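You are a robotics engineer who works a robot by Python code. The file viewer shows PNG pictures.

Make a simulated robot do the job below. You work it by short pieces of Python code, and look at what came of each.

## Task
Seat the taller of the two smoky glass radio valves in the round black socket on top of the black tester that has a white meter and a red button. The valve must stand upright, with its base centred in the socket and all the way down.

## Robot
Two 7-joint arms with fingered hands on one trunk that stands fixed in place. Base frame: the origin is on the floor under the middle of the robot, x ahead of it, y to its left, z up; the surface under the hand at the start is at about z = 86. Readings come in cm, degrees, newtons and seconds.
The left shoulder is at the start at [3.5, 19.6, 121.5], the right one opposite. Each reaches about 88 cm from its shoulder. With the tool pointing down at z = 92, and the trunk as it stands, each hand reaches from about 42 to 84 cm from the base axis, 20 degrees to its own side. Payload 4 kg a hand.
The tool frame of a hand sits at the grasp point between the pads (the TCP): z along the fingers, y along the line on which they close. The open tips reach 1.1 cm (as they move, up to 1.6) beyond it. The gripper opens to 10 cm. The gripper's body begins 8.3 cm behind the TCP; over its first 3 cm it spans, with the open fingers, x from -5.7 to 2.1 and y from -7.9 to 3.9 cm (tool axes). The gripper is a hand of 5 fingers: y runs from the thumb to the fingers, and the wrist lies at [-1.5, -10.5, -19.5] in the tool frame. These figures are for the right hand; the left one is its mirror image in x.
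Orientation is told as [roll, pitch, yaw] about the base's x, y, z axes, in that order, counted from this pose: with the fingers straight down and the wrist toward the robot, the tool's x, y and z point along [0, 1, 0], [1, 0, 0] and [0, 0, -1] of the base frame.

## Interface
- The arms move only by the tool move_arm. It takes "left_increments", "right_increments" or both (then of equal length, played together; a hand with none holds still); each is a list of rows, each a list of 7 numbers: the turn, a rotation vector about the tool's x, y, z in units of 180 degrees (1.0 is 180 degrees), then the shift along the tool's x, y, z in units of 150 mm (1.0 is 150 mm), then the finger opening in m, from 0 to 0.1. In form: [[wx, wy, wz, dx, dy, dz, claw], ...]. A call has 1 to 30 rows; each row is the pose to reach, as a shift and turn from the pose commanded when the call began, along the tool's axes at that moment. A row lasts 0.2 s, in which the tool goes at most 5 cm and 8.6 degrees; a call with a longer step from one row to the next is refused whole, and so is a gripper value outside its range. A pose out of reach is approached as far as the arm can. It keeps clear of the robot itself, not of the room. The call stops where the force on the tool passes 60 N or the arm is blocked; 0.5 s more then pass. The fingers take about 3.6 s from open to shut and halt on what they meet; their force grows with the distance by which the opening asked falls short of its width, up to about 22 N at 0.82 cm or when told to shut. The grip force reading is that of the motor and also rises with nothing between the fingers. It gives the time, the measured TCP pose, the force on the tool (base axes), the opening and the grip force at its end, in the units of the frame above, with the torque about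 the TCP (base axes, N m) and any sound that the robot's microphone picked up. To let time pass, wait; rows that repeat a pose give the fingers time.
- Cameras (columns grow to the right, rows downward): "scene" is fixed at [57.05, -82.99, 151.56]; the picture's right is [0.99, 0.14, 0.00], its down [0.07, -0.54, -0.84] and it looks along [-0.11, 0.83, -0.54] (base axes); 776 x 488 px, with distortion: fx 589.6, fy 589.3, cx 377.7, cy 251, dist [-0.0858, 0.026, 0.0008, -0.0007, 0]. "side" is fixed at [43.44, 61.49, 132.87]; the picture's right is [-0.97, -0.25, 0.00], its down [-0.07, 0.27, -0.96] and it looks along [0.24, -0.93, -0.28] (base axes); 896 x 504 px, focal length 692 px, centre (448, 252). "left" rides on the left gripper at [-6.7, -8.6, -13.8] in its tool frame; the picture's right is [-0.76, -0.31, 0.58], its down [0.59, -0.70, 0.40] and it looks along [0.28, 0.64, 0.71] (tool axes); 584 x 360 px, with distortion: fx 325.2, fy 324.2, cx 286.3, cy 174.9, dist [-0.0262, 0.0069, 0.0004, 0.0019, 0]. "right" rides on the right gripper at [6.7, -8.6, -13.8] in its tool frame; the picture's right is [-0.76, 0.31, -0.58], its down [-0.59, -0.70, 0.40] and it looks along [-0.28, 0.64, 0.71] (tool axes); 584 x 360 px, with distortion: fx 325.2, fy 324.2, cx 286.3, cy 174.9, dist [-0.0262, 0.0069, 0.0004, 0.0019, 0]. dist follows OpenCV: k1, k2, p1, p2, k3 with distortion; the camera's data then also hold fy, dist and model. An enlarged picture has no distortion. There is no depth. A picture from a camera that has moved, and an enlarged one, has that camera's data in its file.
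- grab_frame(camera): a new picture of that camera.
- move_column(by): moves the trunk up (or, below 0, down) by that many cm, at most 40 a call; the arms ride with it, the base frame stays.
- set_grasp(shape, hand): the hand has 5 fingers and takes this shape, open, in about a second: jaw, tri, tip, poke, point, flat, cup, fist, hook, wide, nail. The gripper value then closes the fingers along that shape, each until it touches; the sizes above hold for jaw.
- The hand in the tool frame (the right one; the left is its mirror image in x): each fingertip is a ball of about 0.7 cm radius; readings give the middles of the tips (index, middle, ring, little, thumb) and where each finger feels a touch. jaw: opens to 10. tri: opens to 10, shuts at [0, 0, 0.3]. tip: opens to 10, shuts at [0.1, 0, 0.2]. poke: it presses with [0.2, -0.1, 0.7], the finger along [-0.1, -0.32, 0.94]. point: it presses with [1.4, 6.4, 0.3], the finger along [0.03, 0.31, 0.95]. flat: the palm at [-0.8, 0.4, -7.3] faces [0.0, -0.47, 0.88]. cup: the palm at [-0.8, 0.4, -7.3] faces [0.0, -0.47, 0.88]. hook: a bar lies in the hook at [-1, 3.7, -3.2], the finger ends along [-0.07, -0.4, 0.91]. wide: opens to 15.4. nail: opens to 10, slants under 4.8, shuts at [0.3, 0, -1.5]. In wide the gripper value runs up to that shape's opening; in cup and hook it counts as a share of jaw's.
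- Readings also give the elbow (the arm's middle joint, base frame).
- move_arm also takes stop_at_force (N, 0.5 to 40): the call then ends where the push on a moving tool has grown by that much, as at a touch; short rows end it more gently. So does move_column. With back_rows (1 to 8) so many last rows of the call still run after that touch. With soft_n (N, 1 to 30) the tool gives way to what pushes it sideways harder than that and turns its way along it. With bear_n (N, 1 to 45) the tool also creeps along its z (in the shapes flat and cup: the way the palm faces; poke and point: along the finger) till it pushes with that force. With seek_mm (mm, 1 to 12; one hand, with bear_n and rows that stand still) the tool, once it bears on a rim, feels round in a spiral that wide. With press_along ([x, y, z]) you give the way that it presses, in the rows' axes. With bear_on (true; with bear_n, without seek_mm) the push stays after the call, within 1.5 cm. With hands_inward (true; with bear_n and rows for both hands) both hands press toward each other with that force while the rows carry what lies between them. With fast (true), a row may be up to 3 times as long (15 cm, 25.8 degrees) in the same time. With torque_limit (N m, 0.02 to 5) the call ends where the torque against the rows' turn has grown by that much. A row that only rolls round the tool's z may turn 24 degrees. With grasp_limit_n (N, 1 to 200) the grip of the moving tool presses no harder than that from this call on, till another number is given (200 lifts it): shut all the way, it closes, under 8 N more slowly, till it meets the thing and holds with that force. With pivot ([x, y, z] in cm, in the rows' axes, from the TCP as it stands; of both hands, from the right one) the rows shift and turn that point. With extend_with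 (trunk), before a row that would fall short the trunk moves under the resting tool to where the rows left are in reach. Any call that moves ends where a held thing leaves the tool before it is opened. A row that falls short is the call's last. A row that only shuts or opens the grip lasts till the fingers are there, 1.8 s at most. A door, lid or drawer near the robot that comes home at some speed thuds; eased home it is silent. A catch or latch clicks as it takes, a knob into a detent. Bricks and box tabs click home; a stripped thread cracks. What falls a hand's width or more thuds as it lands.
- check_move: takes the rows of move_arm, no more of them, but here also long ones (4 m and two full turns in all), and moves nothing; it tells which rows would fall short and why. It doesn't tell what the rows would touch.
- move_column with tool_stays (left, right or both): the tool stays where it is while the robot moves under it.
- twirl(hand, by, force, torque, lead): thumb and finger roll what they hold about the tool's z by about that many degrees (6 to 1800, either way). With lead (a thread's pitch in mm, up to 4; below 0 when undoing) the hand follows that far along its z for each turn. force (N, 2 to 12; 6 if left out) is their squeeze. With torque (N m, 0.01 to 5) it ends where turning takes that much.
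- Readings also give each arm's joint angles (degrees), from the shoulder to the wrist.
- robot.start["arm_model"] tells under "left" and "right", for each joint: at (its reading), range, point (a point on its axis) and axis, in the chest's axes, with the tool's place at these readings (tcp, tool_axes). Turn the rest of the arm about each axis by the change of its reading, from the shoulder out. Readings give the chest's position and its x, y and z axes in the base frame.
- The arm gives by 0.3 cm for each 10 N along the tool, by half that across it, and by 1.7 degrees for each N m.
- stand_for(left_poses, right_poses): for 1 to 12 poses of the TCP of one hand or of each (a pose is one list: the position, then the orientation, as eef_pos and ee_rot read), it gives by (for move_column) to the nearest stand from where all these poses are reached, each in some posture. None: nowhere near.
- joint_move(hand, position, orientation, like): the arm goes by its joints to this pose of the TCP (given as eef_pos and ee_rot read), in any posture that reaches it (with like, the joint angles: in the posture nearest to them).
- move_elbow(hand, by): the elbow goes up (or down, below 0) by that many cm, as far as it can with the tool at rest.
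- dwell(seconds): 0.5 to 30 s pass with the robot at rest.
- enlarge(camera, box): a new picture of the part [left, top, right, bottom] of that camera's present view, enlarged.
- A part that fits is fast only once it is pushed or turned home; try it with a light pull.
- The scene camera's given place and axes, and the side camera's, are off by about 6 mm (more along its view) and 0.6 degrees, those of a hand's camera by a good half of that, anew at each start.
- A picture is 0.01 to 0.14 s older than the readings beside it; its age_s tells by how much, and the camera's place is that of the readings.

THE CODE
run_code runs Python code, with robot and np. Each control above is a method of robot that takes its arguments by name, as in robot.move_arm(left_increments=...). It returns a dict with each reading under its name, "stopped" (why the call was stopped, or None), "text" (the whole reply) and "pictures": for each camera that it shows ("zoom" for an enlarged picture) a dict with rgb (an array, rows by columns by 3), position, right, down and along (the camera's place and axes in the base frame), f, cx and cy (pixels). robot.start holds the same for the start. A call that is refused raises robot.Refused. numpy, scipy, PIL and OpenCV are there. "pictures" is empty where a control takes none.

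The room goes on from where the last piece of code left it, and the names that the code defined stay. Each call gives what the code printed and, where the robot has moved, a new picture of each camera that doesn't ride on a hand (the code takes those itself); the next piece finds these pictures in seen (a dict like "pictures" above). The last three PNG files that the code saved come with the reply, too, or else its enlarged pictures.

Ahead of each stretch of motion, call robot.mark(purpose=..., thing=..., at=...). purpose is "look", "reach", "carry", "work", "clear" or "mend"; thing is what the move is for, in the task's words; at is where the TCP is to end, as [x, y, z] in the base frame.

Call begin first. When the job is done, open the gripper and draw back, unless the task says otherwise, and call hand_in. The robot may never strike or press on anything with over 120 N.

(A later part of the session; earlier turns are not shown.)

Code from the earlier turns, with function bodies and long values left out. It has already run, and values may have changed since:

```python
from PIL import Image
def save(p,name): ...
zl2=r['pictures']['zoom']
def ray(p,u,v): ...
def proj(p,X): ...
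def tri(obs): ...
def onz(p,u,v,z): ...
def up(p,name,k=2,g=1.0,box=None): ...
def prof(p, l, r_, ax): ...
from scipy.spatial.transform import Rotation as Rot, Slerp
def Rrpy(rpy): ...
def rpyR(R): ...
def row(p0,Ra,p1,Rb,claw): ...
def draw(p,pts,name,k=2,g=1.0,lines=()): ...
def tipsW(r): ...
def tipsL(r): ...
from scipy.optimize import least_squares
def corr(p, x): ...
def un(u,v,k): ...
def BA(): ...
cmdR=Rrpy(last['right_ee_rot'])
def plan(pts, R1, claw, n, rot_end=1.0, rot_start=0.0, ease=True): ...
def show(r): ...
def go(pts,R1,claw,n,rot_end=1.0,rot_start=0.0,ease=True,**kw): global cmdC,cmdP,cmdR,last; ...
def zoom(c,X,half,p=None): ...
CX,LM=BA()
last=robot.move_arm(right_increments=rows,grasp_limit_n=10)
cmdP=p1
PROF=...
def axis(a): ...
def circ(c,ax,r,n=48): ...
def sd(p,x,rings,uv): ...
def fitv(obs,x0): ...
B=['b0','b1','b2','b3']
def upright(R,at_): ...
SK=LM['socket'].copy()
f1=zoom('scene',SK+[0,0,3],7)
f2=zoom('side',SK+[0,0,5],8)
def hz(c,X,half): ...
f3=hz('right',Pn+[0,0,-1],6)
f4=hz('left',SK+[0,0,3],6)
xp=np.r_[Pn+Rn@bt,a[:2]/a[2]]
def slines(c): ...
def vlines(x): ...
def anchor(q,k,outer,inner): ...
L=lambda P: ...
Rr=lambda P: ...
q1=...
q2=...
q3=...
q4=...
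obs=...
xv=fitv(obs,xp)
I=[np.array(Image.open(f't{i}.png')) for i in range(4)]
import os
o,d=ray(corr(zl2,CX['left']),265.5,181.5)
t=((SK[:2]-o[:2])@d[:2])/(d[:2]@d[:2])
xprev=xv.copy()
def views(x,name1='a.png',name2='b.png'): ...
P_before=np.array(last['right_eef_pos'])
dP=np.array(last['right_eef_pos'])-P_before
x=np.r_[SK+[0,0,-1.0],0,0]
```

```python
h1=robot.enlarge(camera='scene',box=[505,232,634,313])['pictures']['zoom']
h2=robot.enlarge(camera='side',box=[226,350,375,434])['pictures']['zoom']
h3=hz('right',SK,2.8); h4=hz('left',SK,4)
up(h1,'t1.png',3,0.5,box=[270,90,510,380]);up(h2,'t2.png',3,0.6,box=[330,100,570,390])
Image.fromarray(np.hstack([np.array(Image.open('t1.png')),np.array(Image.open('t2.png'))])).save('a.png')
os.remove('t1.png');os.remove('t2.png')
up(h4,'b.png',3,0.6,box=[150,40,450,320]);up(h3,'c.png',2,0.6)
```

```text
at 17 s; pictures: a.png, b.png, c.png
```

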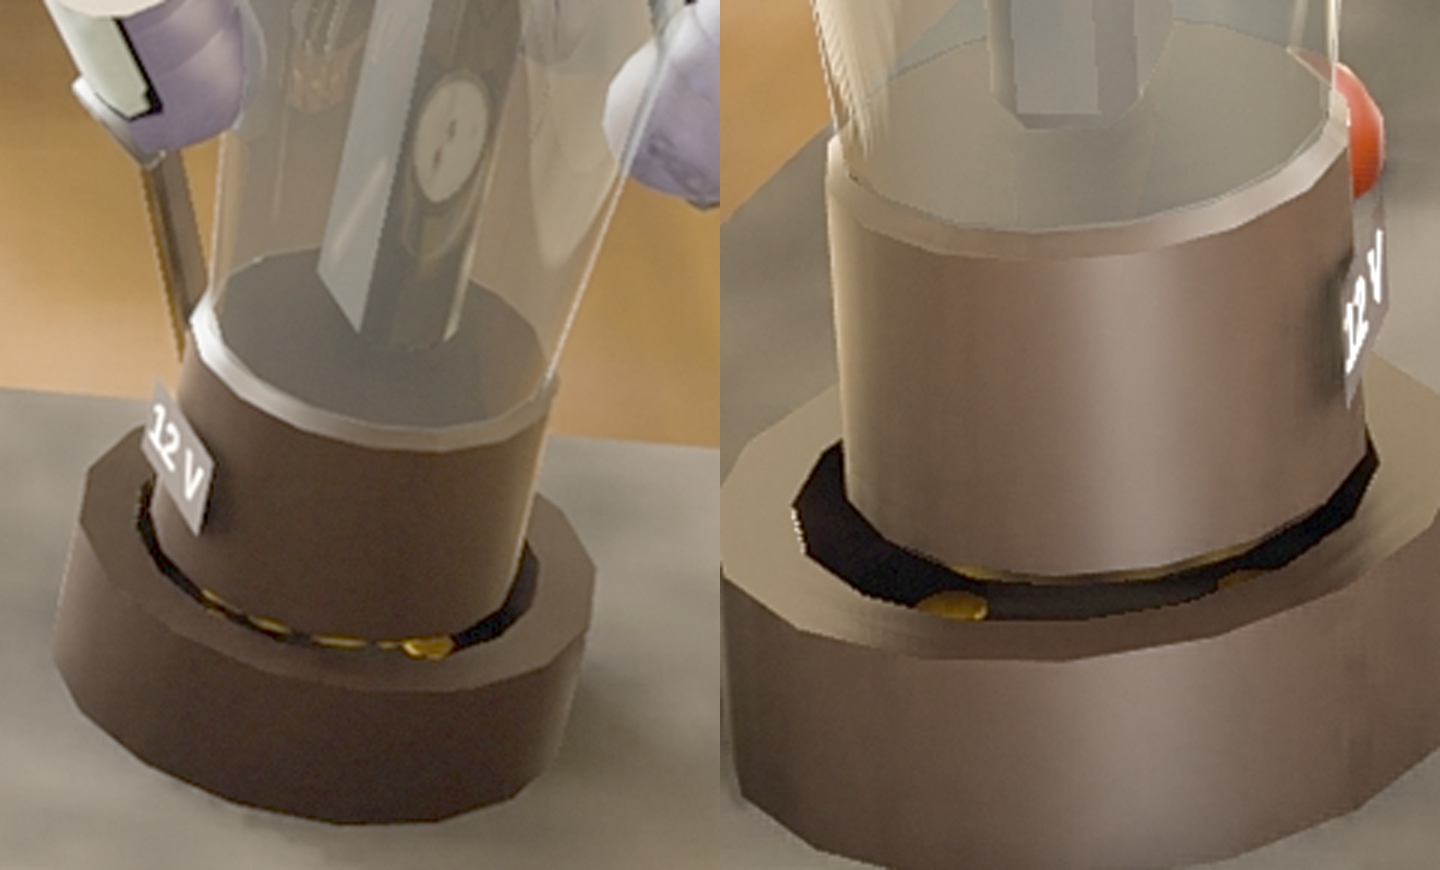

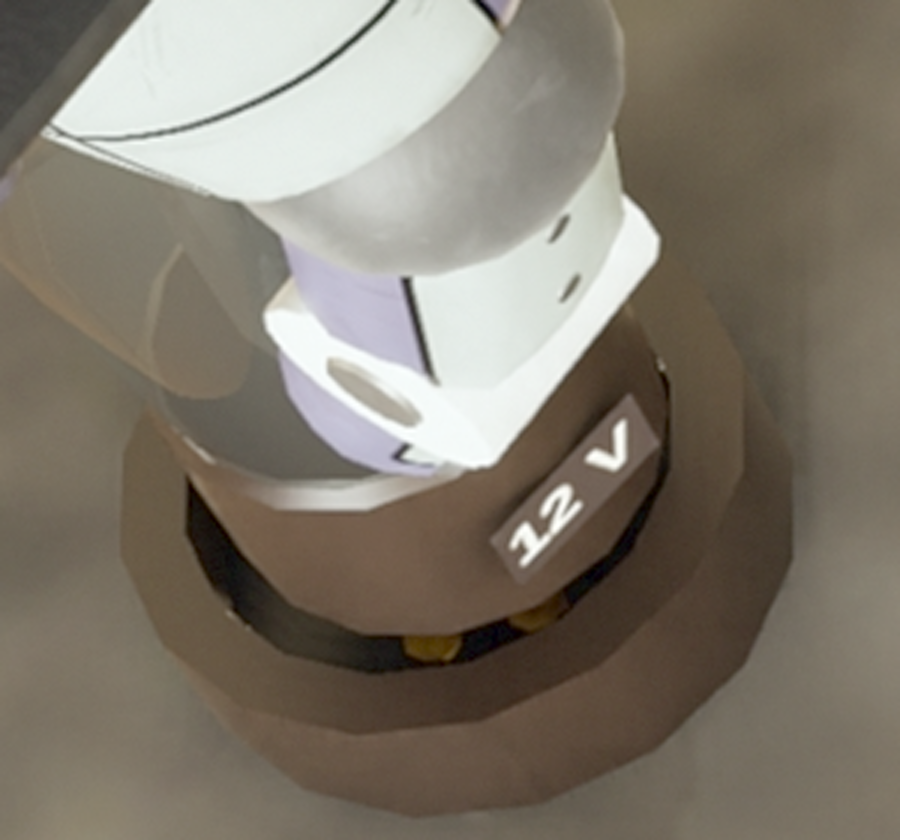

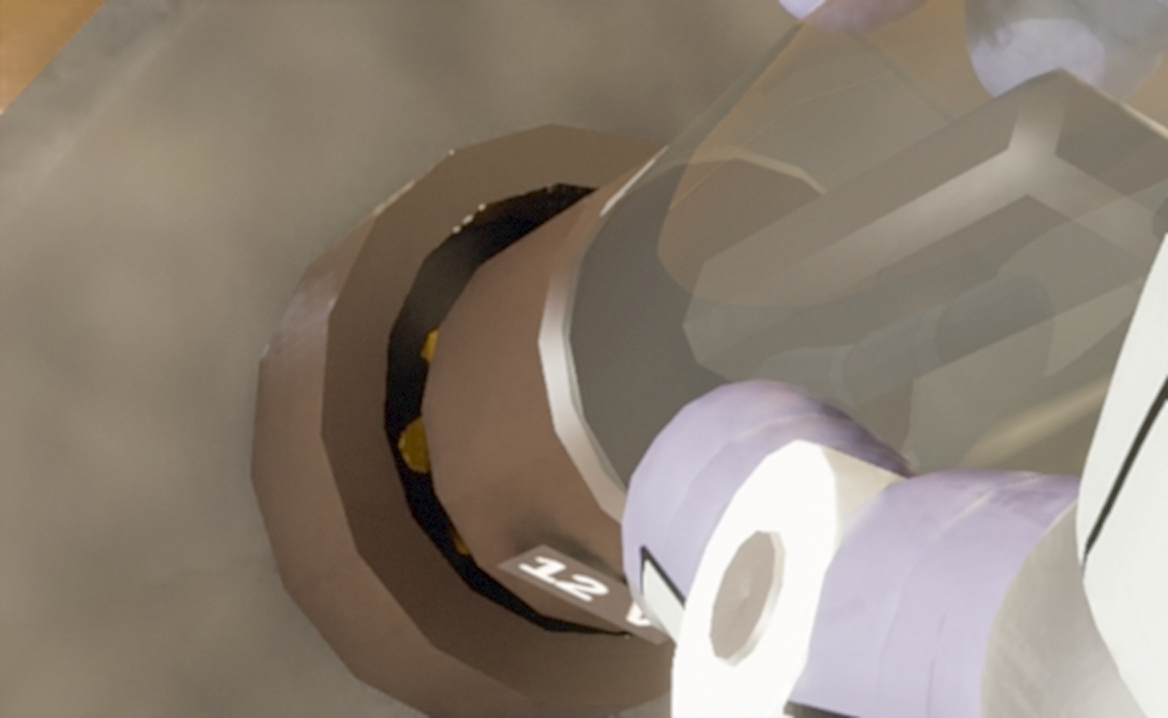

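```python
A=lambda P:[(u+810,v+270) for u,v in P]; Bq=lambda P:[(u-720+990,v+300) for u,v in P]; Cq=lambda P:[(u+450,v+120) for u,v in P]
PROF['so']=(0,2.31);PROF['si']=(0,1.805)
k1=anchor(corr(h1,CX['scene']),3,A([(88,472),(79,527),(105,583),(162,634),(245,671),(340,691),(437,691),(520,673),(577,633),(598,580),(580,525)]),A([(139,530),(160,574),(204,613),(268,641),(341,657),(418,658),(482,643),(527,613),(539,571)]))
k2=anchor(corr(h2,CX['side']),3,Bq([(790,630),(915,659),(1072,661),(1228,631),(1355,575)]),Bq([(791,508),(806,556),(873,596),(968,619),(1090,619),(1212,597),(1310,560),(1365,510),(1379,460)]))
k3=anchor(corr(h3,CX['right']),2,[(553,124),(451,152),(373,220),(328,318),(322,433),(357,549),(430,645)],[(552,186),(475,211),(416,269),(388,345),(388,433),(414,519),(471,589),(547,631)])
k4=anchor(corr(h4,CX['left']),3,Cq([(122,455),(121,550),(160,640),(246,704),(358,735),(481,720),(600,662),(693,573),(741,472),(744,363)]),Cq([(188,540),(222,605),(289,654),(375,675),(471,660),(561,616),(632,548),(669,468),(668,385)]))
obs=[(k1,3,['b1'],A([(153,525),(172,562),(215,597),(275,625),(342,639),(410,638),(465,627),(505,598)])),
(k1,3,['b1','b2'],A([(180,375),(152,500),(545,430),(520,560)])),
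(k1,3,['b2'],A([(192,322),(208,366),(250,405),(308,434),(378,449),(447,450),(505,438),(546,412)])),
(k2,3,['b1'],Bq([(848,500),(885,537),(958,564),(1060,574),(1168,566),(1265,540),(1335,502),(1366,458)])),
(k2,3,['b1','b2'],Bq([(828,200),(843,440),(1353,200),(1365,420)])),
(k2,3,['b2'],Bq([(828,178),(866,220),(942,248),(1045,259),(1155,250),(1253,222),(1322,181)])),
(k3,2,['b1'],[(478,268),(438,332),(422,410),(436,492),(477,562),(540,613)]),
(k3,2,['b1','b2'],[(590,194),(520,240)]),
(k3,2,['b2'],[(553,262),(538,342),(555,430),(598,500)]),
(k4,3,['b1'],Cq([(238,555),(290,606),(365,634),(452,631),(538,602),(610,547),(657,474),(668,405)])),
(k4,3,['b1','b2'],Cq([(190,480),(150,410),(640,325)])),
(k4,3,['b2'],Cq([(208,478),(275,509),(365,511)]))]
def rs(z):
    PROF['b1']=(0.12,z[5]);PROF['b2']=(z[6],z[5])
    return np.r_[np.concatenate([sd(p,z,rg,np.array([un(*q,k) for q in pts])) for p,k,rg,pts in obs]),(z[3]-0)*3,(z[4]+0.014)*3]
s=least_squares(rs,np.r_[SK,0,0,1.6,2.28],loss='soft_l1',f_scale=0.03)
print((s.x[:3]-SK).round(3),np.degrees(s.x[3:5]).round(1),s.x[5:].round(3),s.fun.std()); rs(s.x); xs=s.x.copy()
```

```text
anchor [0.02 0.02] [-0.01 -0.    0.03  0.06  0.04  0.01 -0.02 -0.02 -0.03  0.02  0.06 -0.04
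 -0.01  0.02  0.01 -0.01 -0.02 -0.02  0.    0.01]
anchor [0.01 0.01] [ 0.04  0.   -0.01 -0.02 -0.04  0.01  0.01 -0.02 -0.01 -0.01  0.    0.04
  0.03  0.01]
anchor [ 0.07 -0.19] [ 0.02  0.01  0.02  0.01 -0.01 -0.    0.03 -0.01  0.    0.01 -0.01 -0.03
 -0.    0.    0.02]
anchor [ 0.24 -0.2 ] [ 0.01 -0.    0.01 -0.02  0.01  0.01 -0.01 -0.    0.01  0.02 -0.   -0.
 -0.    0.02 -0.   -0.01  0.   -0.   -0.02]
[-0.08  -0.147  0.039] [-0.3 -0.4] [1.61  2.238] 0.018404170868480316
at 17 s; pictures: none, as the robot has not moved
```

```python
robot.mark(purpose='carry',thing='the taller smoky glass radio valve',at=[76.55,-1.5,100.7])
P_before=np.array(last['right_eef_pos'])
D=[[0.05,0.08,0.08],[0.09,0.16,0.08]]+[[0.09,0.16,-z] for z in (0.05,0.25,0.45,0.65,0.85,1.05,1.25,1.45,1.65)]
last=robot.move_arm(right_increments=[row(cmdP,cmdR,cmdP+np.array(d),cmdR,0.0) for d in D],stop_at_force=4); show(last)
cmdP=np.array(last['right_eef_pos'],float); print(cmdP-P_before)
x=np.r_[SK+[0,0,-1.0],0,0]; Q=views(x)
```

```text
t 19.1
stopped stopped in row 6 (right hand): the force on the tool changed by as much as was asked; the commanded pose now lies on the row's line, as far along as the tool got
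right_eef_pos [76.49, -1.36, 101.63]
right_ee_rot [3.2, -0.5, 10.0]
right_ft_force [-0.5, 0.2, 1.4]
right_moment [-0.04, 0.03, -0.01]
right_finger_gap 2.62
right_finger_force 10.2
right_fingertips [[0.83, 1.58, 0.35], [-0.81, 1.99, 0.34], [-2.32, -1.93, -5.5], [-3.17, -1.72, -6.2], [0.06, -2.42, 0.28]]
right_joint angles [80.6, 1.5, -49.6, 38.0, 41.3, -66.0, 19.3]
right_elbow [37.44, -18.33, 116.31]
> right_touch: [[0.49, 1.2, 0.18], [-0.8, 1.62, 0.24], -, -, [0.01, -1.82, 0.4]]
> right joints allow a turn about the tool's z of: [30.0, -20.0]
> stopped in row 6 (right hand): the force on the tool changed by as much as was asked; the commanded pose now lies on the row's line, as far along as the tool got
[ 0.05  0.28 -0.14]
at 19 s; pictures: scene, side, a.png, b.png
```

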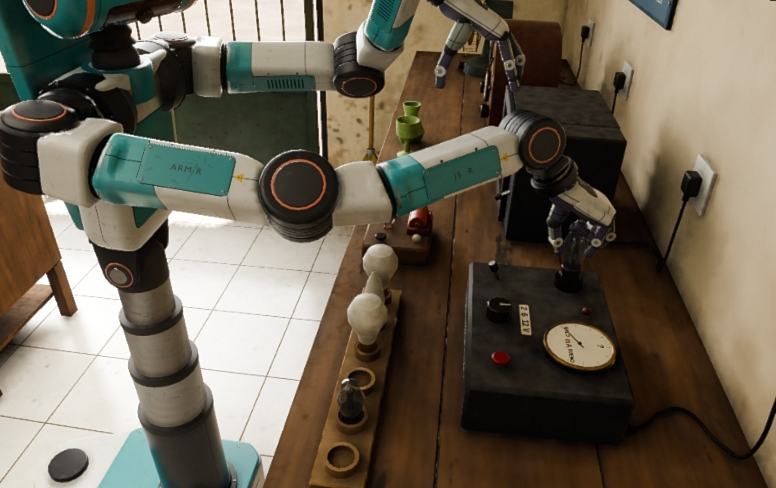

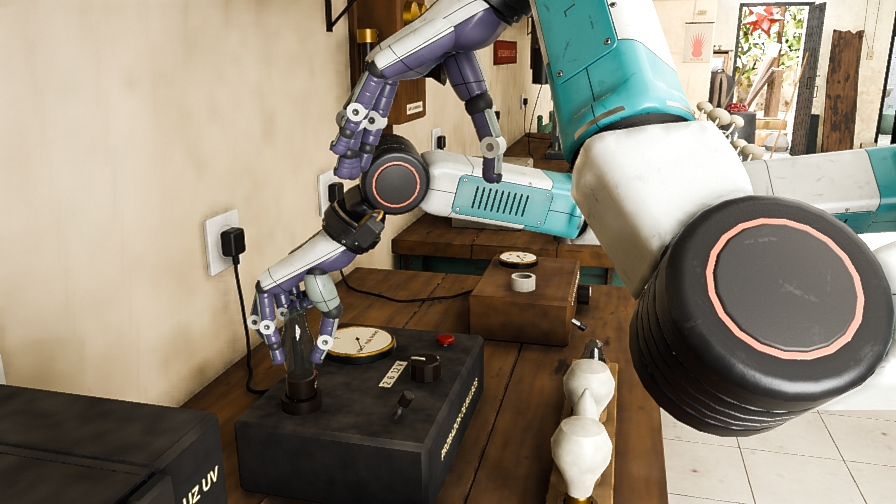

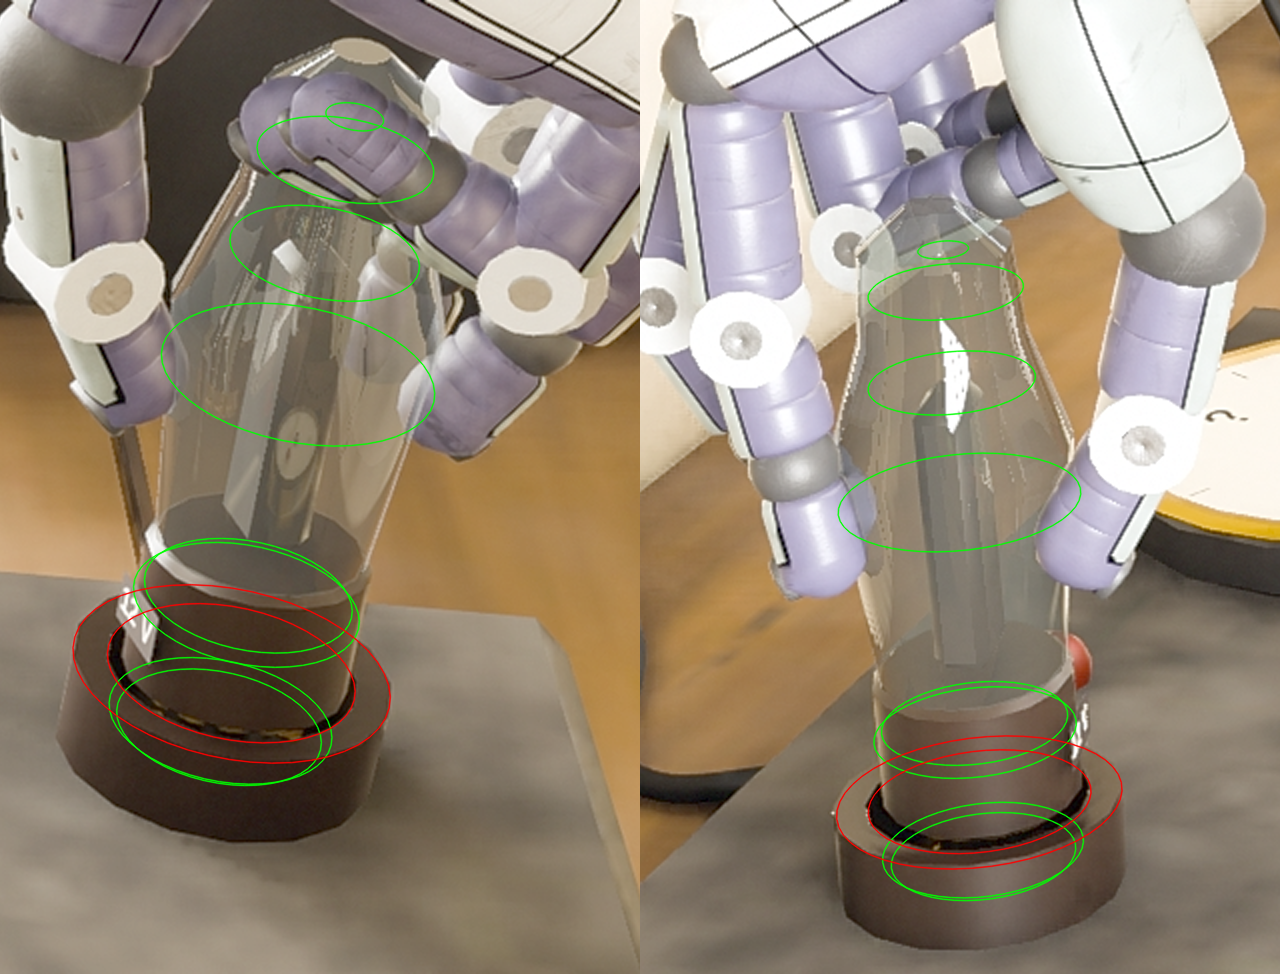

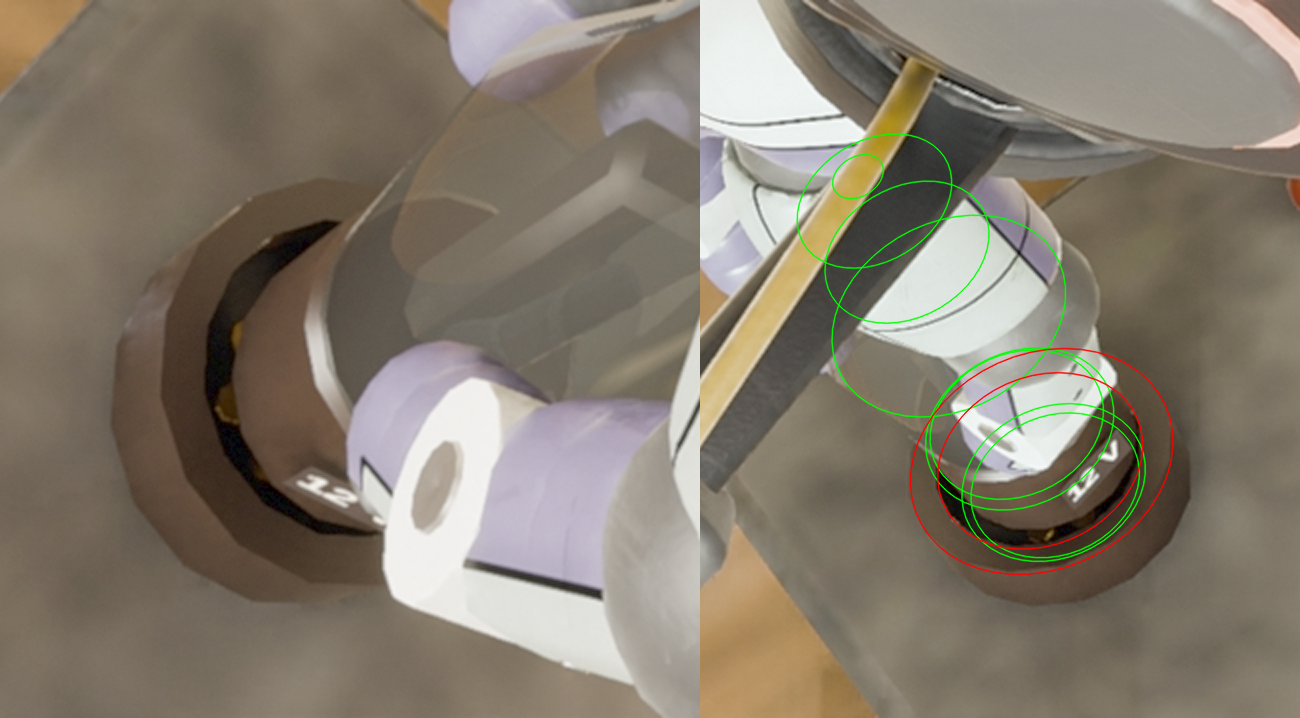

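```python
def close():
    global h1,h2,h3,h4
    h1=robot.enlarge(camera='scene',box=[505,232,634,313])['pictures']['zoom']
    h2=robot.enlarge(camera='side',box=[226,350,375,434])['pictures']['zoom']
    h3=hz('right',SK,2.8); h4=hz('left',SK,4)
    up(h1,'t1.png',3,0.5,box=[270,90,510,380]);up(h2,'t2.png',3,0.6,box=[330,100,570,390])
    Image.fromarray(np.hstack([np.array(Image.open('t1.png')),np.array(Image.open('t2.png'))])).save('a.png')
    os.remove('t1.png');os.remove('t2.png')
    up(h4,'b.png',3,0.6,box=[150,40,450,320]);up(h3,'c.png',2,0.6)
    print(h4['cx'],k4['cx'],h4['cy'],k4['cy'])
close()
```

```text
-526.8 -526.8 358.1 358.1
at 19 s; pictures: a.png, b.png, c.png
```

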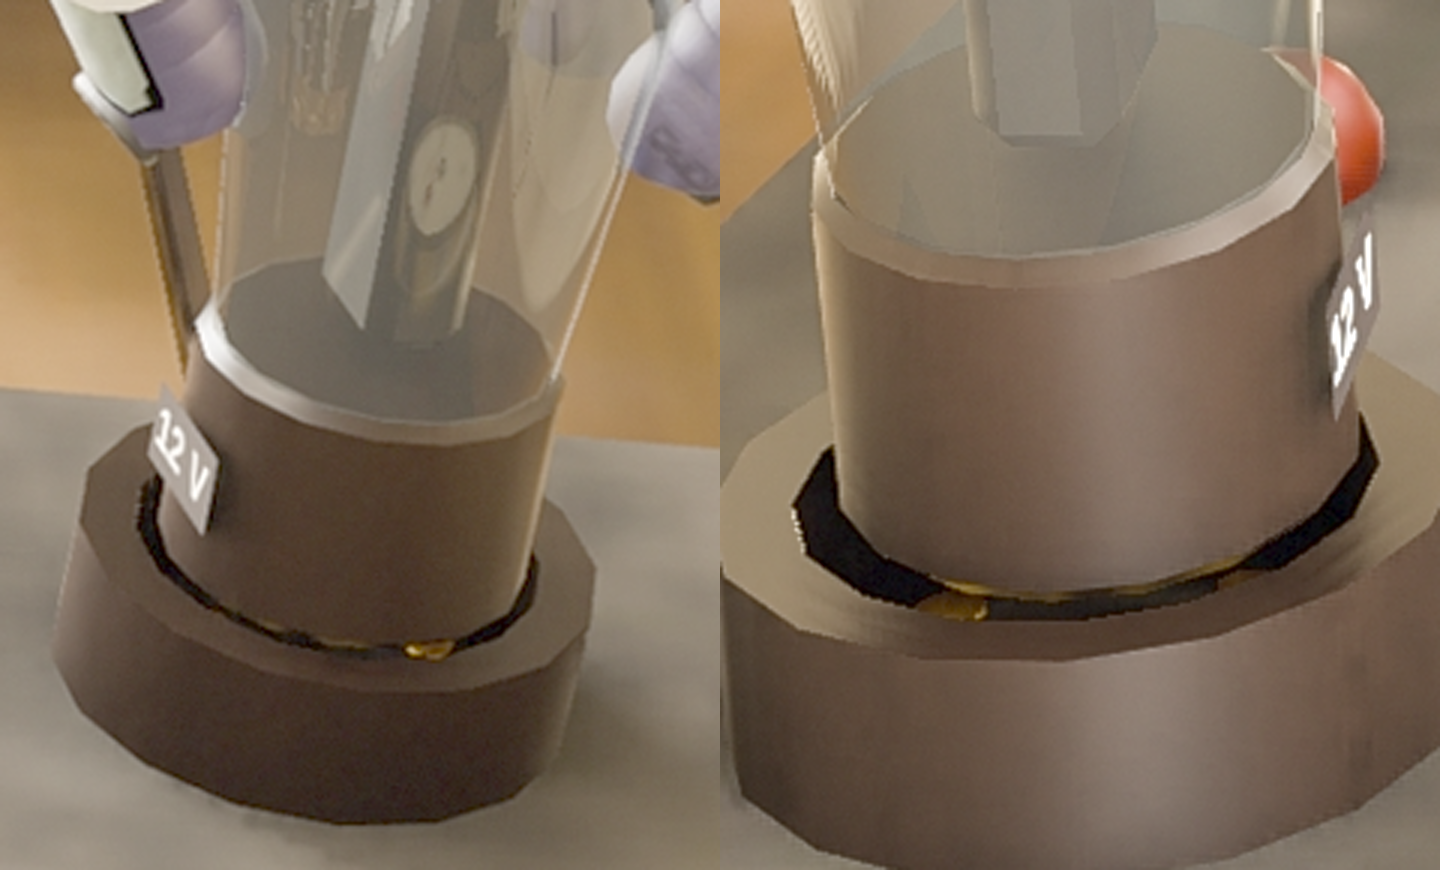

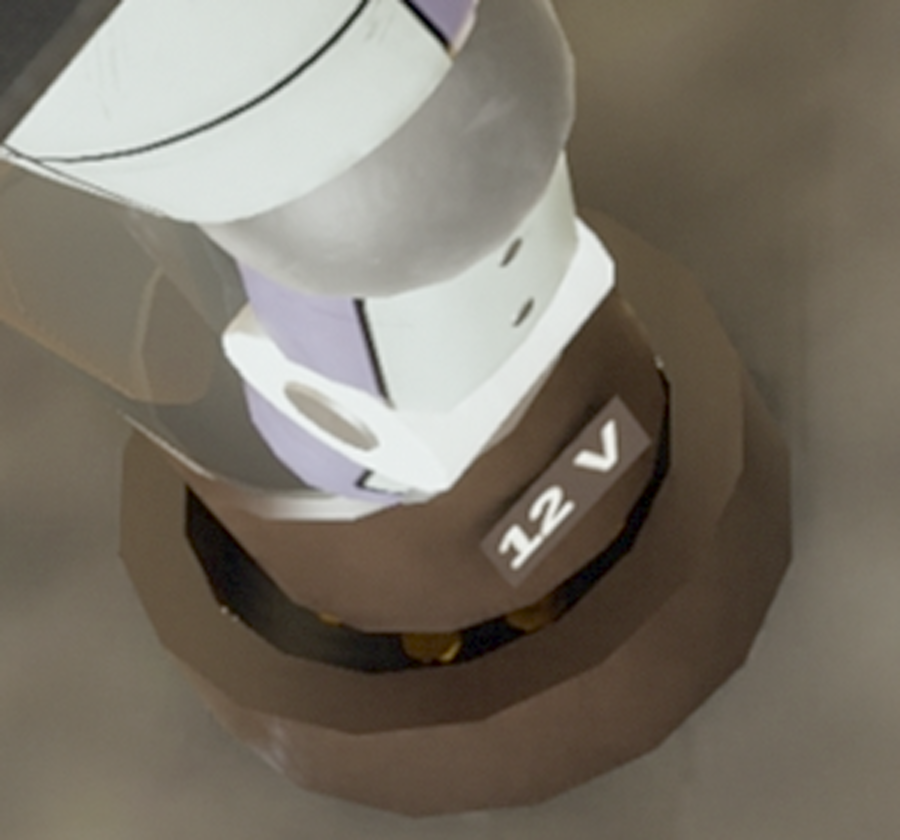

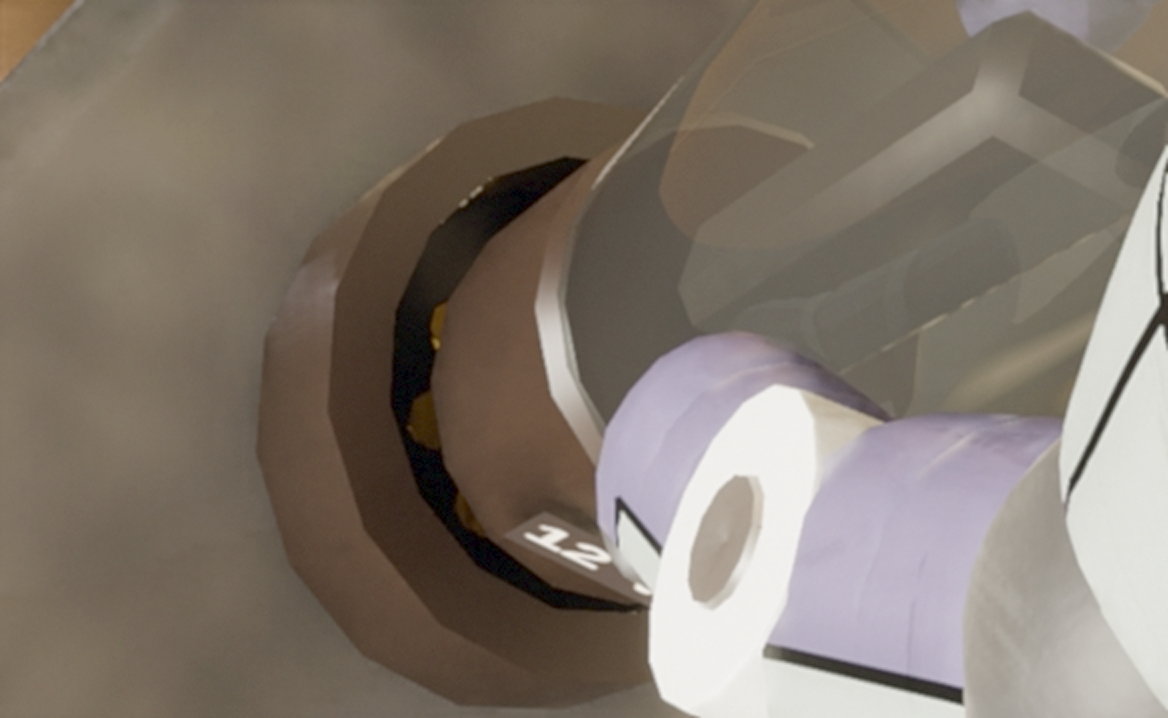

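```python
k3=anchor(corr(h3,CX['right']),2,[(558,97),(457,125),(379,194),(335,292),(330,410),(364,526),(437,622)],[(562,157),(485,183),(426,241),(396,318),(394,408),(420,494),(477,564),(555,607)])
obs=[(k1,3,['b1'],A([(160,530),(180,566),(222,602),(282,628),(350,641),(418,640),(472,628),(512,600)])),
(k1,3,['b1','b2'],A([(187,370),(159,505),(552,425),(527,565)])),
(k1,3,['b2'],A([(196,322),(211,364),(253,400),(312,429),(383,443),(452,445),(510,434),(552,410)])),
(k2,3,['b1'],Bq([(842,512),(882,553),(955,583),(1056,594),(1165,584),(1262,553),(1332,510),(1361,460)])),
(k2,3,['b1','b2'],Bq([(815,230),(834,440),(1340,200),(1358,410)])),
(k2,3,['b2'],Bq([(813,200),(850,248),(925,279),(1028,289),(1138,277),(1237,243),(1306,196)])),
(k3,2,['b1'],[(492,238),(450,300),(432,378),(445,460),(485,530),(548,582)]),
(k3,2,['b1','b2'],[(585,163),(525,211)]),
(k3,2,['b2'],[(550,228),(534,308),(550,397),(590,467)]),
(k4,3,['b1'],Cq([(296,606),(368,633),(452,630),(536,600),(606,545),(652,472),(665,403)])),
(k4,3,['b1','b2'],Cq([(190,485),(140,435),(625,305)])),
(k4,3,['b2'],Cq([(190,486),(256,518),(346,520)])),
(Q[1],2,['top','dome'],Rr([(933,197)])),(Q[1],2,['neck','dome'],Rr([(856,265),(1013,258)])),
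(Q[0],2,['top'],L([(362,38),(333,50),(391,55),(362,66)]))]
def rs2(z):
    return np.concatenate([sd(p,z,rg,np.array([un(*q,k) for q in pts])) for p,k,rg,pts in obs])
s=least_squares(rs2,np.r_[SK,0,0],loss='soft_l1',f_scale=0.03)
print((s.x[:3]-SK).round(3),np.degrees(s.x[3:5]).round(1),s.fun.std()); xs=s.x.copy()
```

```text
anchor [-0.   -0.01] [ 0.01  0.01  0.02  0.01 -0.01  0.    0.02  0.   -0.   -0.   -0.02 -0.02
  0.   -0.    0.01]
[-0.021 -0.183 -0.046] [-0.   2.8] 0.029175228895315305
at 19 s; pictures: none, as the robot has not moved
```

```python
dR=Rot.from_euler('x',2.2,degrees=True).as_matrix()
b=xs[:3]; nb=b+[0.02,0.19,0.4]
p1=nb+dR@(cmdP-b); print(p1-cmdP)
robot.mark(purpose='mend',thing='the taller smoky glass radio valve',at=[round(float(v),1) for v in p1])
r=go([cmdP+[0,0,0.3],p1],dR@cmdR,0.0,3,rot_start=0.33)
close()
```

```text
[ 0.02       -0.01525708  0.4312213 ]
t 20.2
stopped None
right_eef_pos [76.55, -1.41, 102.06]
right_ee_rot [5.3, -0.7, 10.1]
right_ft_force [0.6, -0.8, -2.1]
right_moment [-0.05, 0.01, 0.03]
right_finger_gap 2.77
right_finger_force 10.3
right_fingertips [[0.82, 1.64, 0.28], [-0.81, 1.99, 0.34], [-2.32, -1.93, -5.5], [-3.17, -1.72, -6.2], [0.02, -2.3, 0.34]]
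right_joint angles [80.3, 2.2, -48.4, 38.8, 42.5, -65.8, 19.1]
right_elbow [37.79, -18.75, 115.88]
> right_touch: [[0.61, 1.18, 0.24], [-0.86, 1.59, 0.39], -, -, [-0.12, -1.83, 0.25]]
> right joints allow a turn about the tool's z of: [40.0, -20.0]
-515.5 -526.8 352.5 358.1
at 20 s; pictures: scene, side, a.png, b.png, c.png
```

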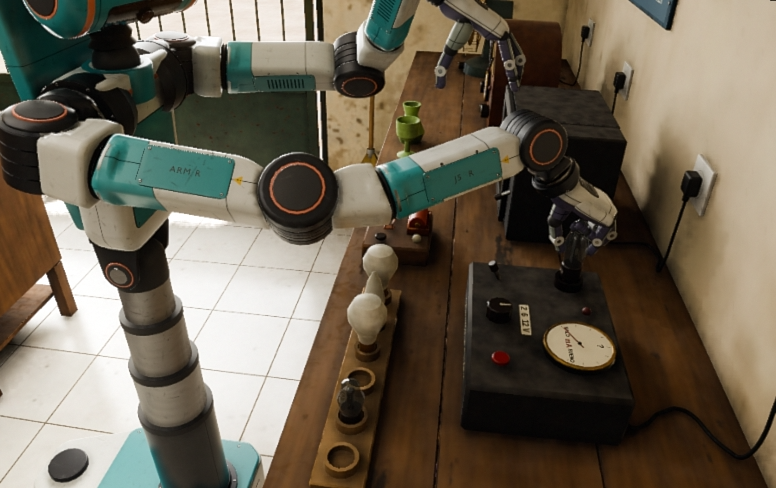

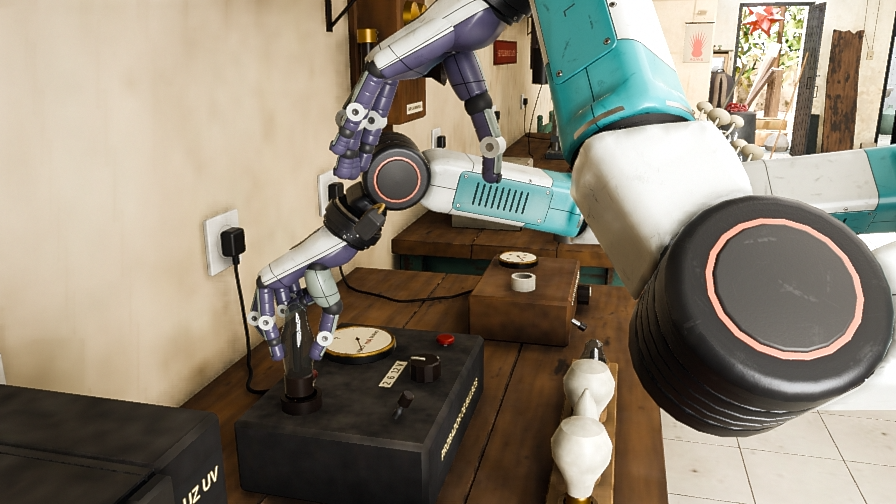

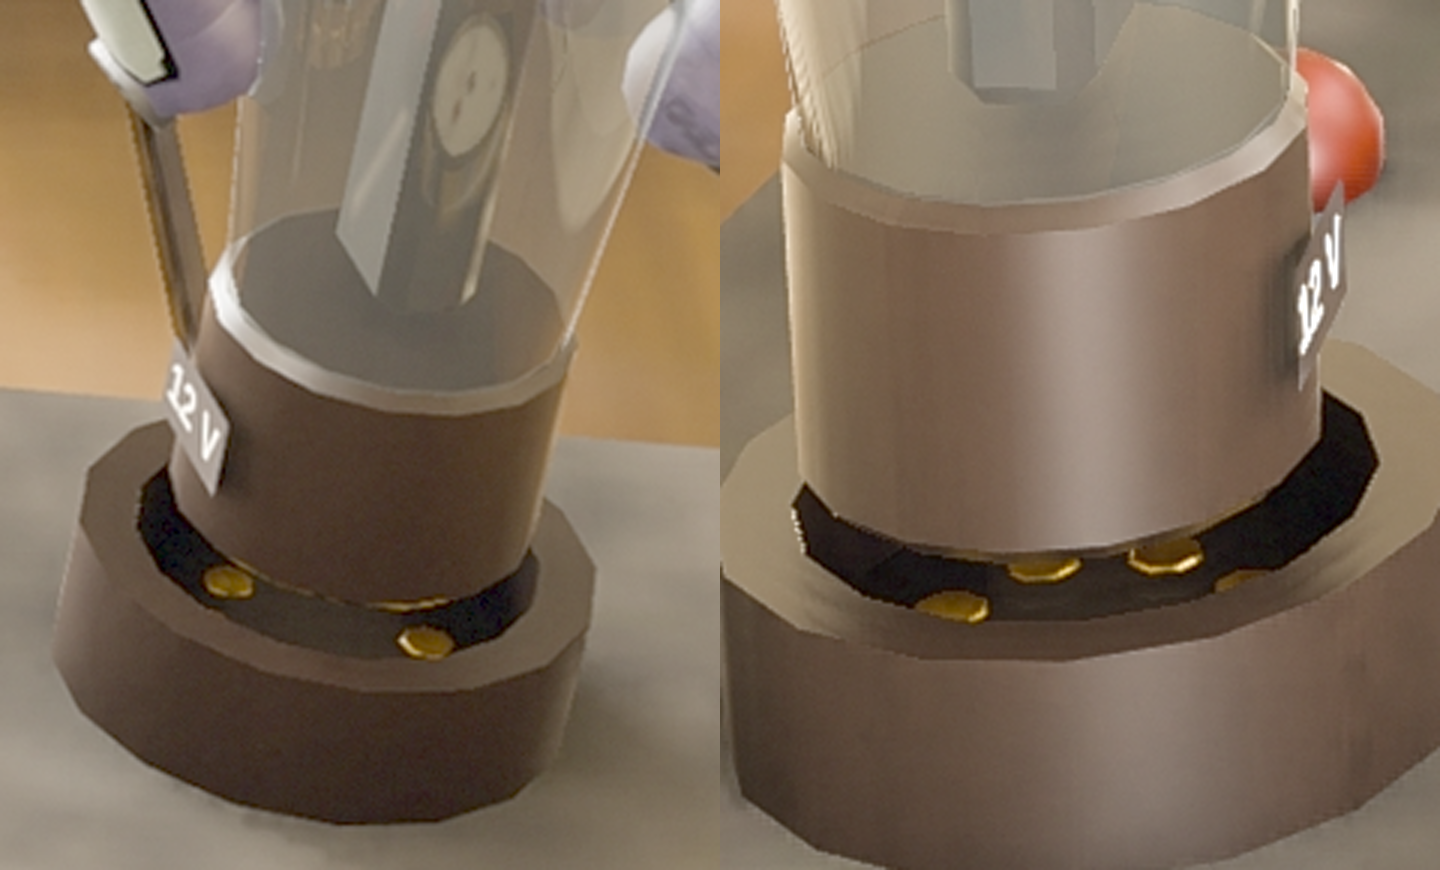

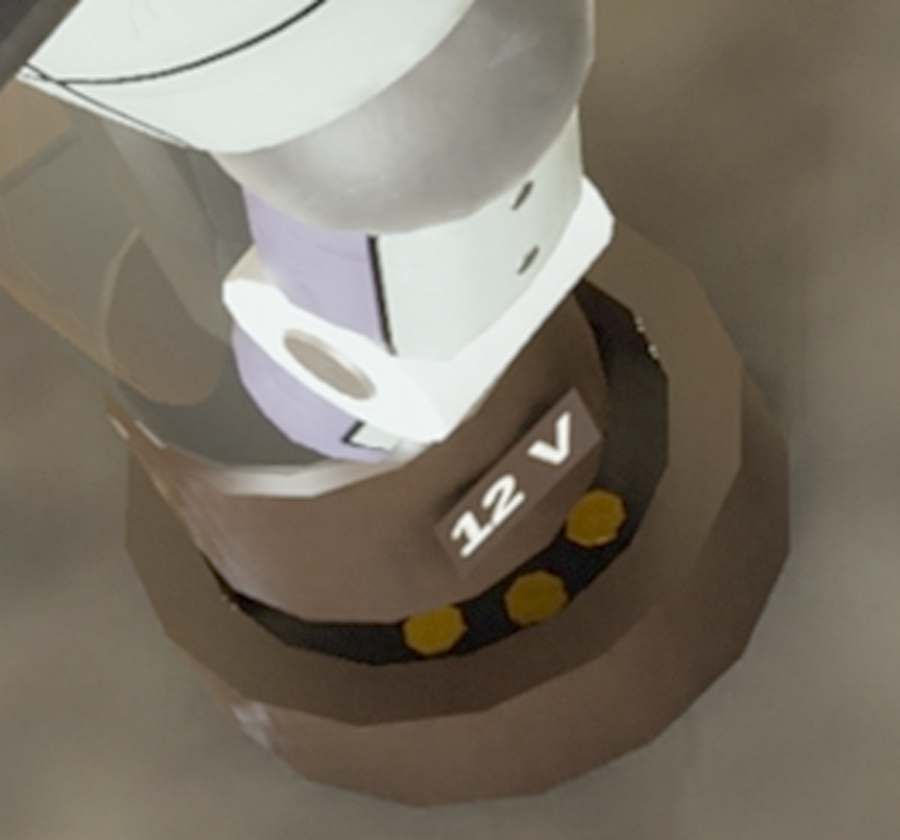

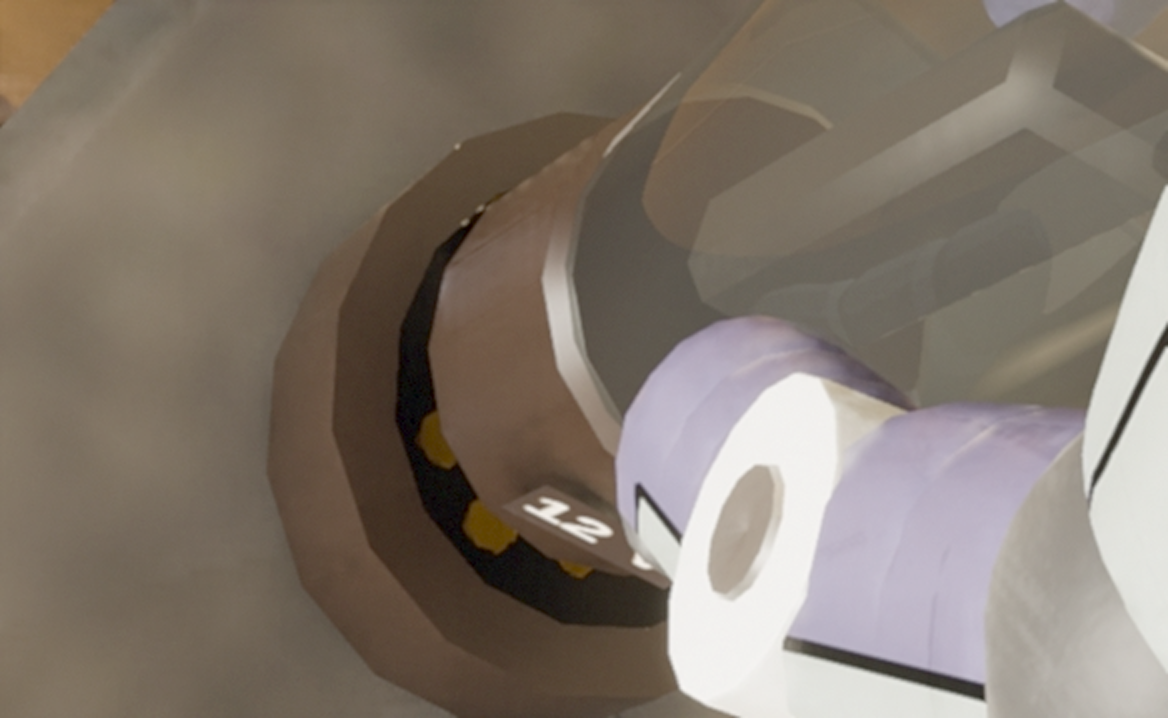

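```python
k3=anchor(corr(h3,CX['right']),2,[(560,112),(460,143),(384,211),(338,311),(333,428),(369,546),(443,641)],[(484,203),(427,262),(399,338),(396,427),(424,513),(482,583),(561,624),(650,629)])
k4=anchor(corr(h4,CX['left']),3,Cq([(126,540),(166,632),(250,695),(361,724),(483,708),(602,649),(693,560),(741,460),(742,352)]),Cq([(226,597),(293,645),(378,664),(473,648),(563,604),(632,537),(668,457),(667,374),(630,307)]))
obs=[(k1,3,['b1'],A([(168,478),(187,523),(230,560),(290,588),(357,602),(425,600),(480,585),(520,558)])),
(k1,3,['b1','b2'],A([(200,325),(170,462),(562,390),(533,520)])),
(k1,3,['b2'],A([(210,280),(226,327),(268,369),(326,398),(396,413),(465,415),(523,402),(564,375)])),
(k2,3,['b1'],Bq([(801,475),(840,514),(913,541),(1015,552),(1123,545),(1220,520),(1290,480),(1322,436)])),
(k2,3,['b1','b2'],Bq([(783,200),(798,430),(1308,170),(1320,400)])),
(k2,3,['b2'],Bq([(782,152),(821,196),(897,223),(1000,234),(1110,226),(1208,198),(1277,157)])),
(k3,2,['b1'],[(487,207),(445,267),(428,345),(441,428),(481,501),(544,554),(615,578)]),
(k3,2,['b1','b2'],[(590,137),(520,185)]),
(k3,2,['b2'],[(560,199),(542,278),(557,367),(600,439)]),
(k4,3,['b1'],Cq([(236,591),(312,621),(400,621),(487,592),(558,537),(601,463),(609,388)])),
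(k4,3,['b1','b2'],Cq([(190,538),(140,462),(580,305)])),
(k4,3,['b2'],Cq([(158,460),(225,493),(315,496)]))]
s=least_squares(rs2,np.r_[SK,0,0],loss='soft_l1',f_scale=0.03)
print((s.x[:3]-SK).round(3),np.degrees(s.x[3:5]).round(1),s.fun.std()); xs=s.x.copy()
Q=views(xs)
```

```text
anchor [-0.01 -0.14] [ 0.03  0.02  0.02  0.   -0.02 -0.01  0.02  0.01  0.   -0.02 -0.01  0.
  0.    0.01  0.04]
anchor [ 0.23 -0.18] [-0.    0.01 -0.01  0.01 -0.   -0.01 -0.    0.02  0.03  0.    0.01  0.01
 -0.01 -0.01 -0.   -0.   -0.01 -0.01]
[0.059 0.155 0.291] [-0.1 -1.5] 0.019742266732016494
at 20 s; pictures: a.png, b.png
```

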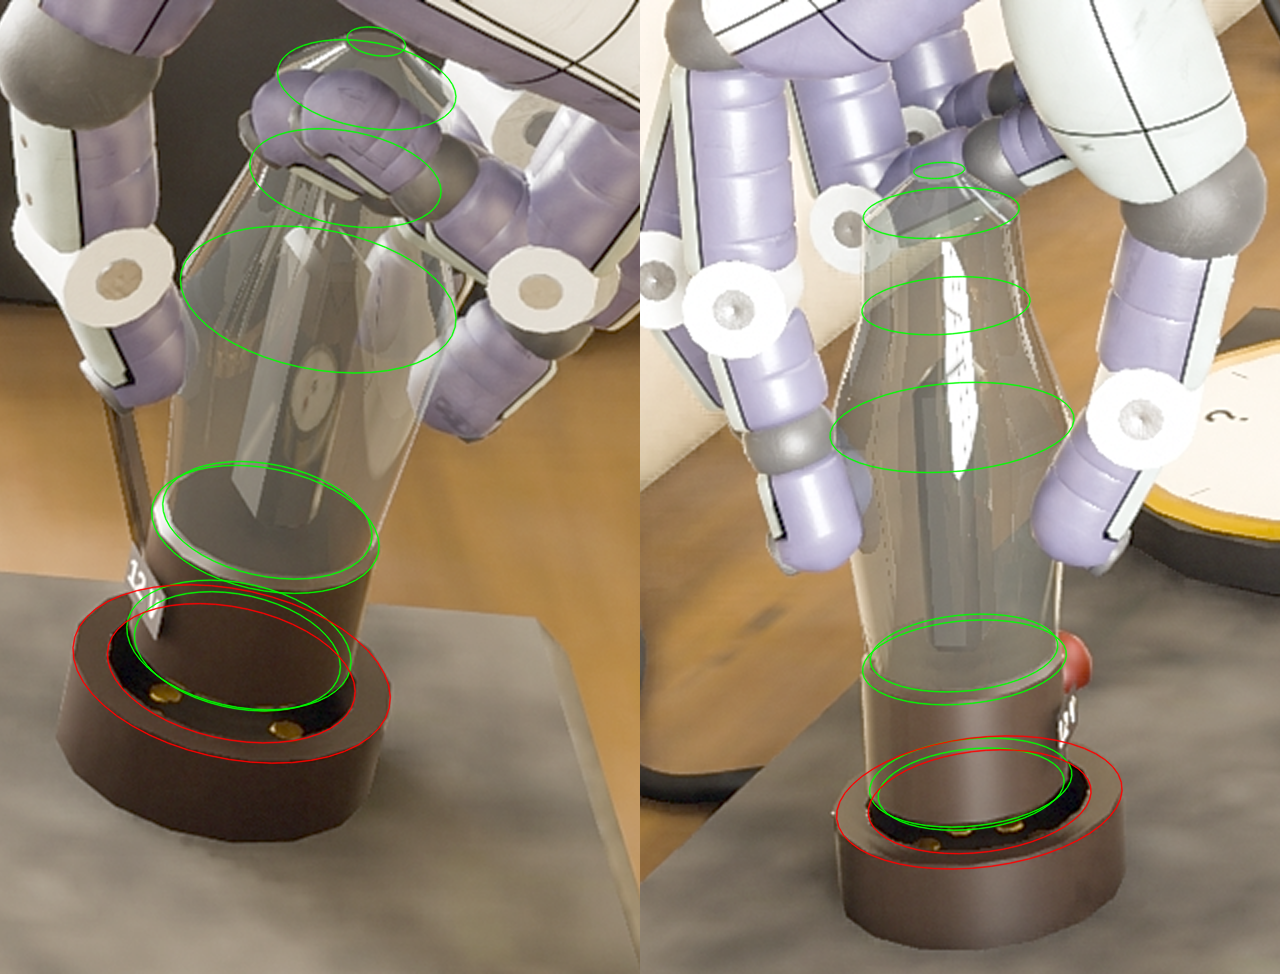

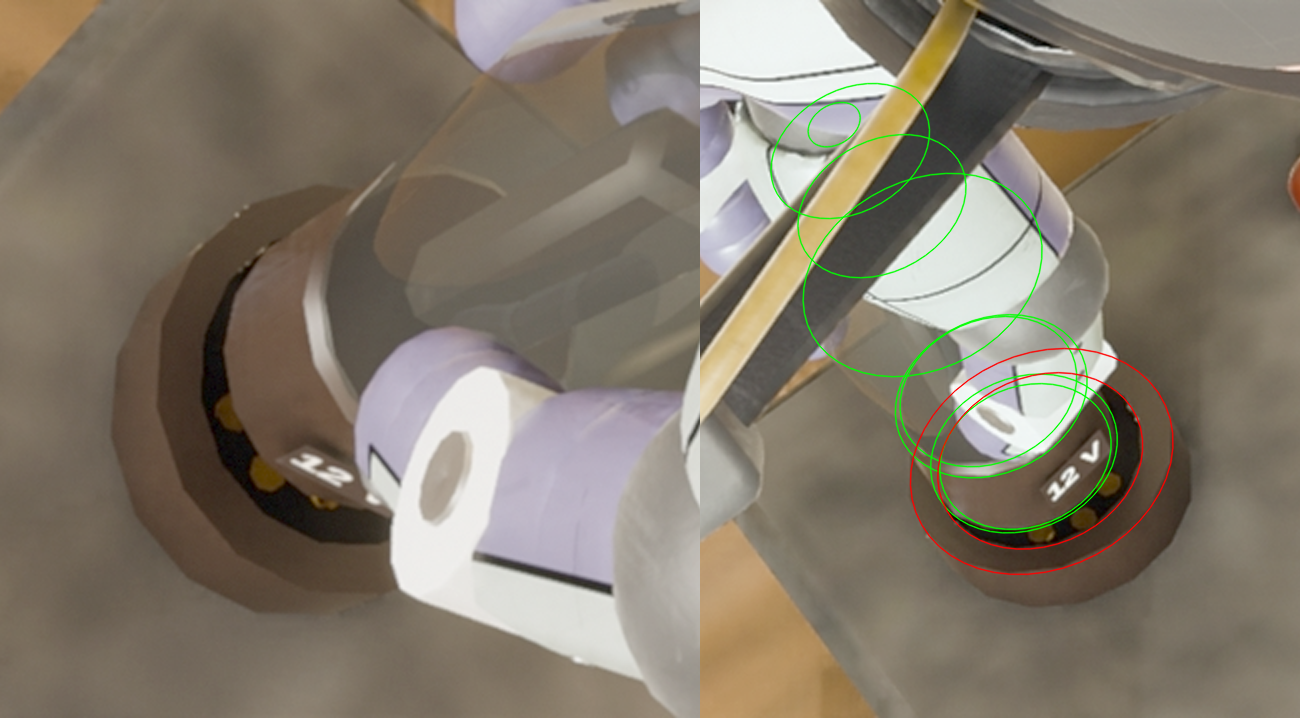

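```python
robot.mark(purpose='carry',thing='the taller smoky glass radio valve',at=[76.5,-1.45,100.7])
P_before=np.array(last['right_eef_pos'])
R1=Rot.from_euler('x',-1.2,degrees=True).as_matrix()@cmdR
D=[[-0.04,-0.01,-z] for z in (0.03,0.15,0.3,0.5,0.7,0.9,1.1,1.3,1.5,1.7,1.9,2.1)]
last=robot.move_arm(right_increments=[row(cmdP,cmdR,cmdP+np.array(d),R1,0.0) for d in D],stop_at_force=4); show(last)
cmdP=np.array(last['right_eef_pos'],float); cmdR=R1; print(cmdP-P_before)
x=np.r_[SK+[0,0,-1.0],0,0]; Q=views(x)
```

```text
t 22.0
stopped stopped in row 6 (right hand): the force on the tool changed by as much as was asked; the commanded pose now lies on the row's line, as far along as the tool got
right_eef_pos [76.57, -1.41, 101.75]
right_ee_rot [4.4, -0.6, 10.2]
right_ft_force [-0.2, 0.4, 0.7]
right_moment [-0.01, -0.02, 0.0]
right_finger_gap 2.85
right_finger_force 9.4
right_fingertips [[0.82, 1.64, 0.28], [-0.81, 1.99, 0.34], [-2.32, -1.93, -5.5], [-3.17, -1.72, -6.2], [0.03, -2.34, 0.19]]
right_joint angles [80.1, 2.0, -48.8, 38.8, 41.7, -65.9, 19.3]
right_elbow [37.77, -18.69, 115.62]
> right_touch: [[0.64, 1.12, 0.22], [-0.74, 1.57, 0.33], -, -, [-0.1, -1.72, 0.19]]
> right joints allow a turn about the tool's z of: [40.0, -20.0]
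> stopped in row 6 (right hand): the force on the tool changed by as much as was asked; the commanded pose now lies on the row's line, as far along as the tool got
[ 0.02  0.   -0.31]
at 22 s; pictures: scene, side, a.png, b.png
```

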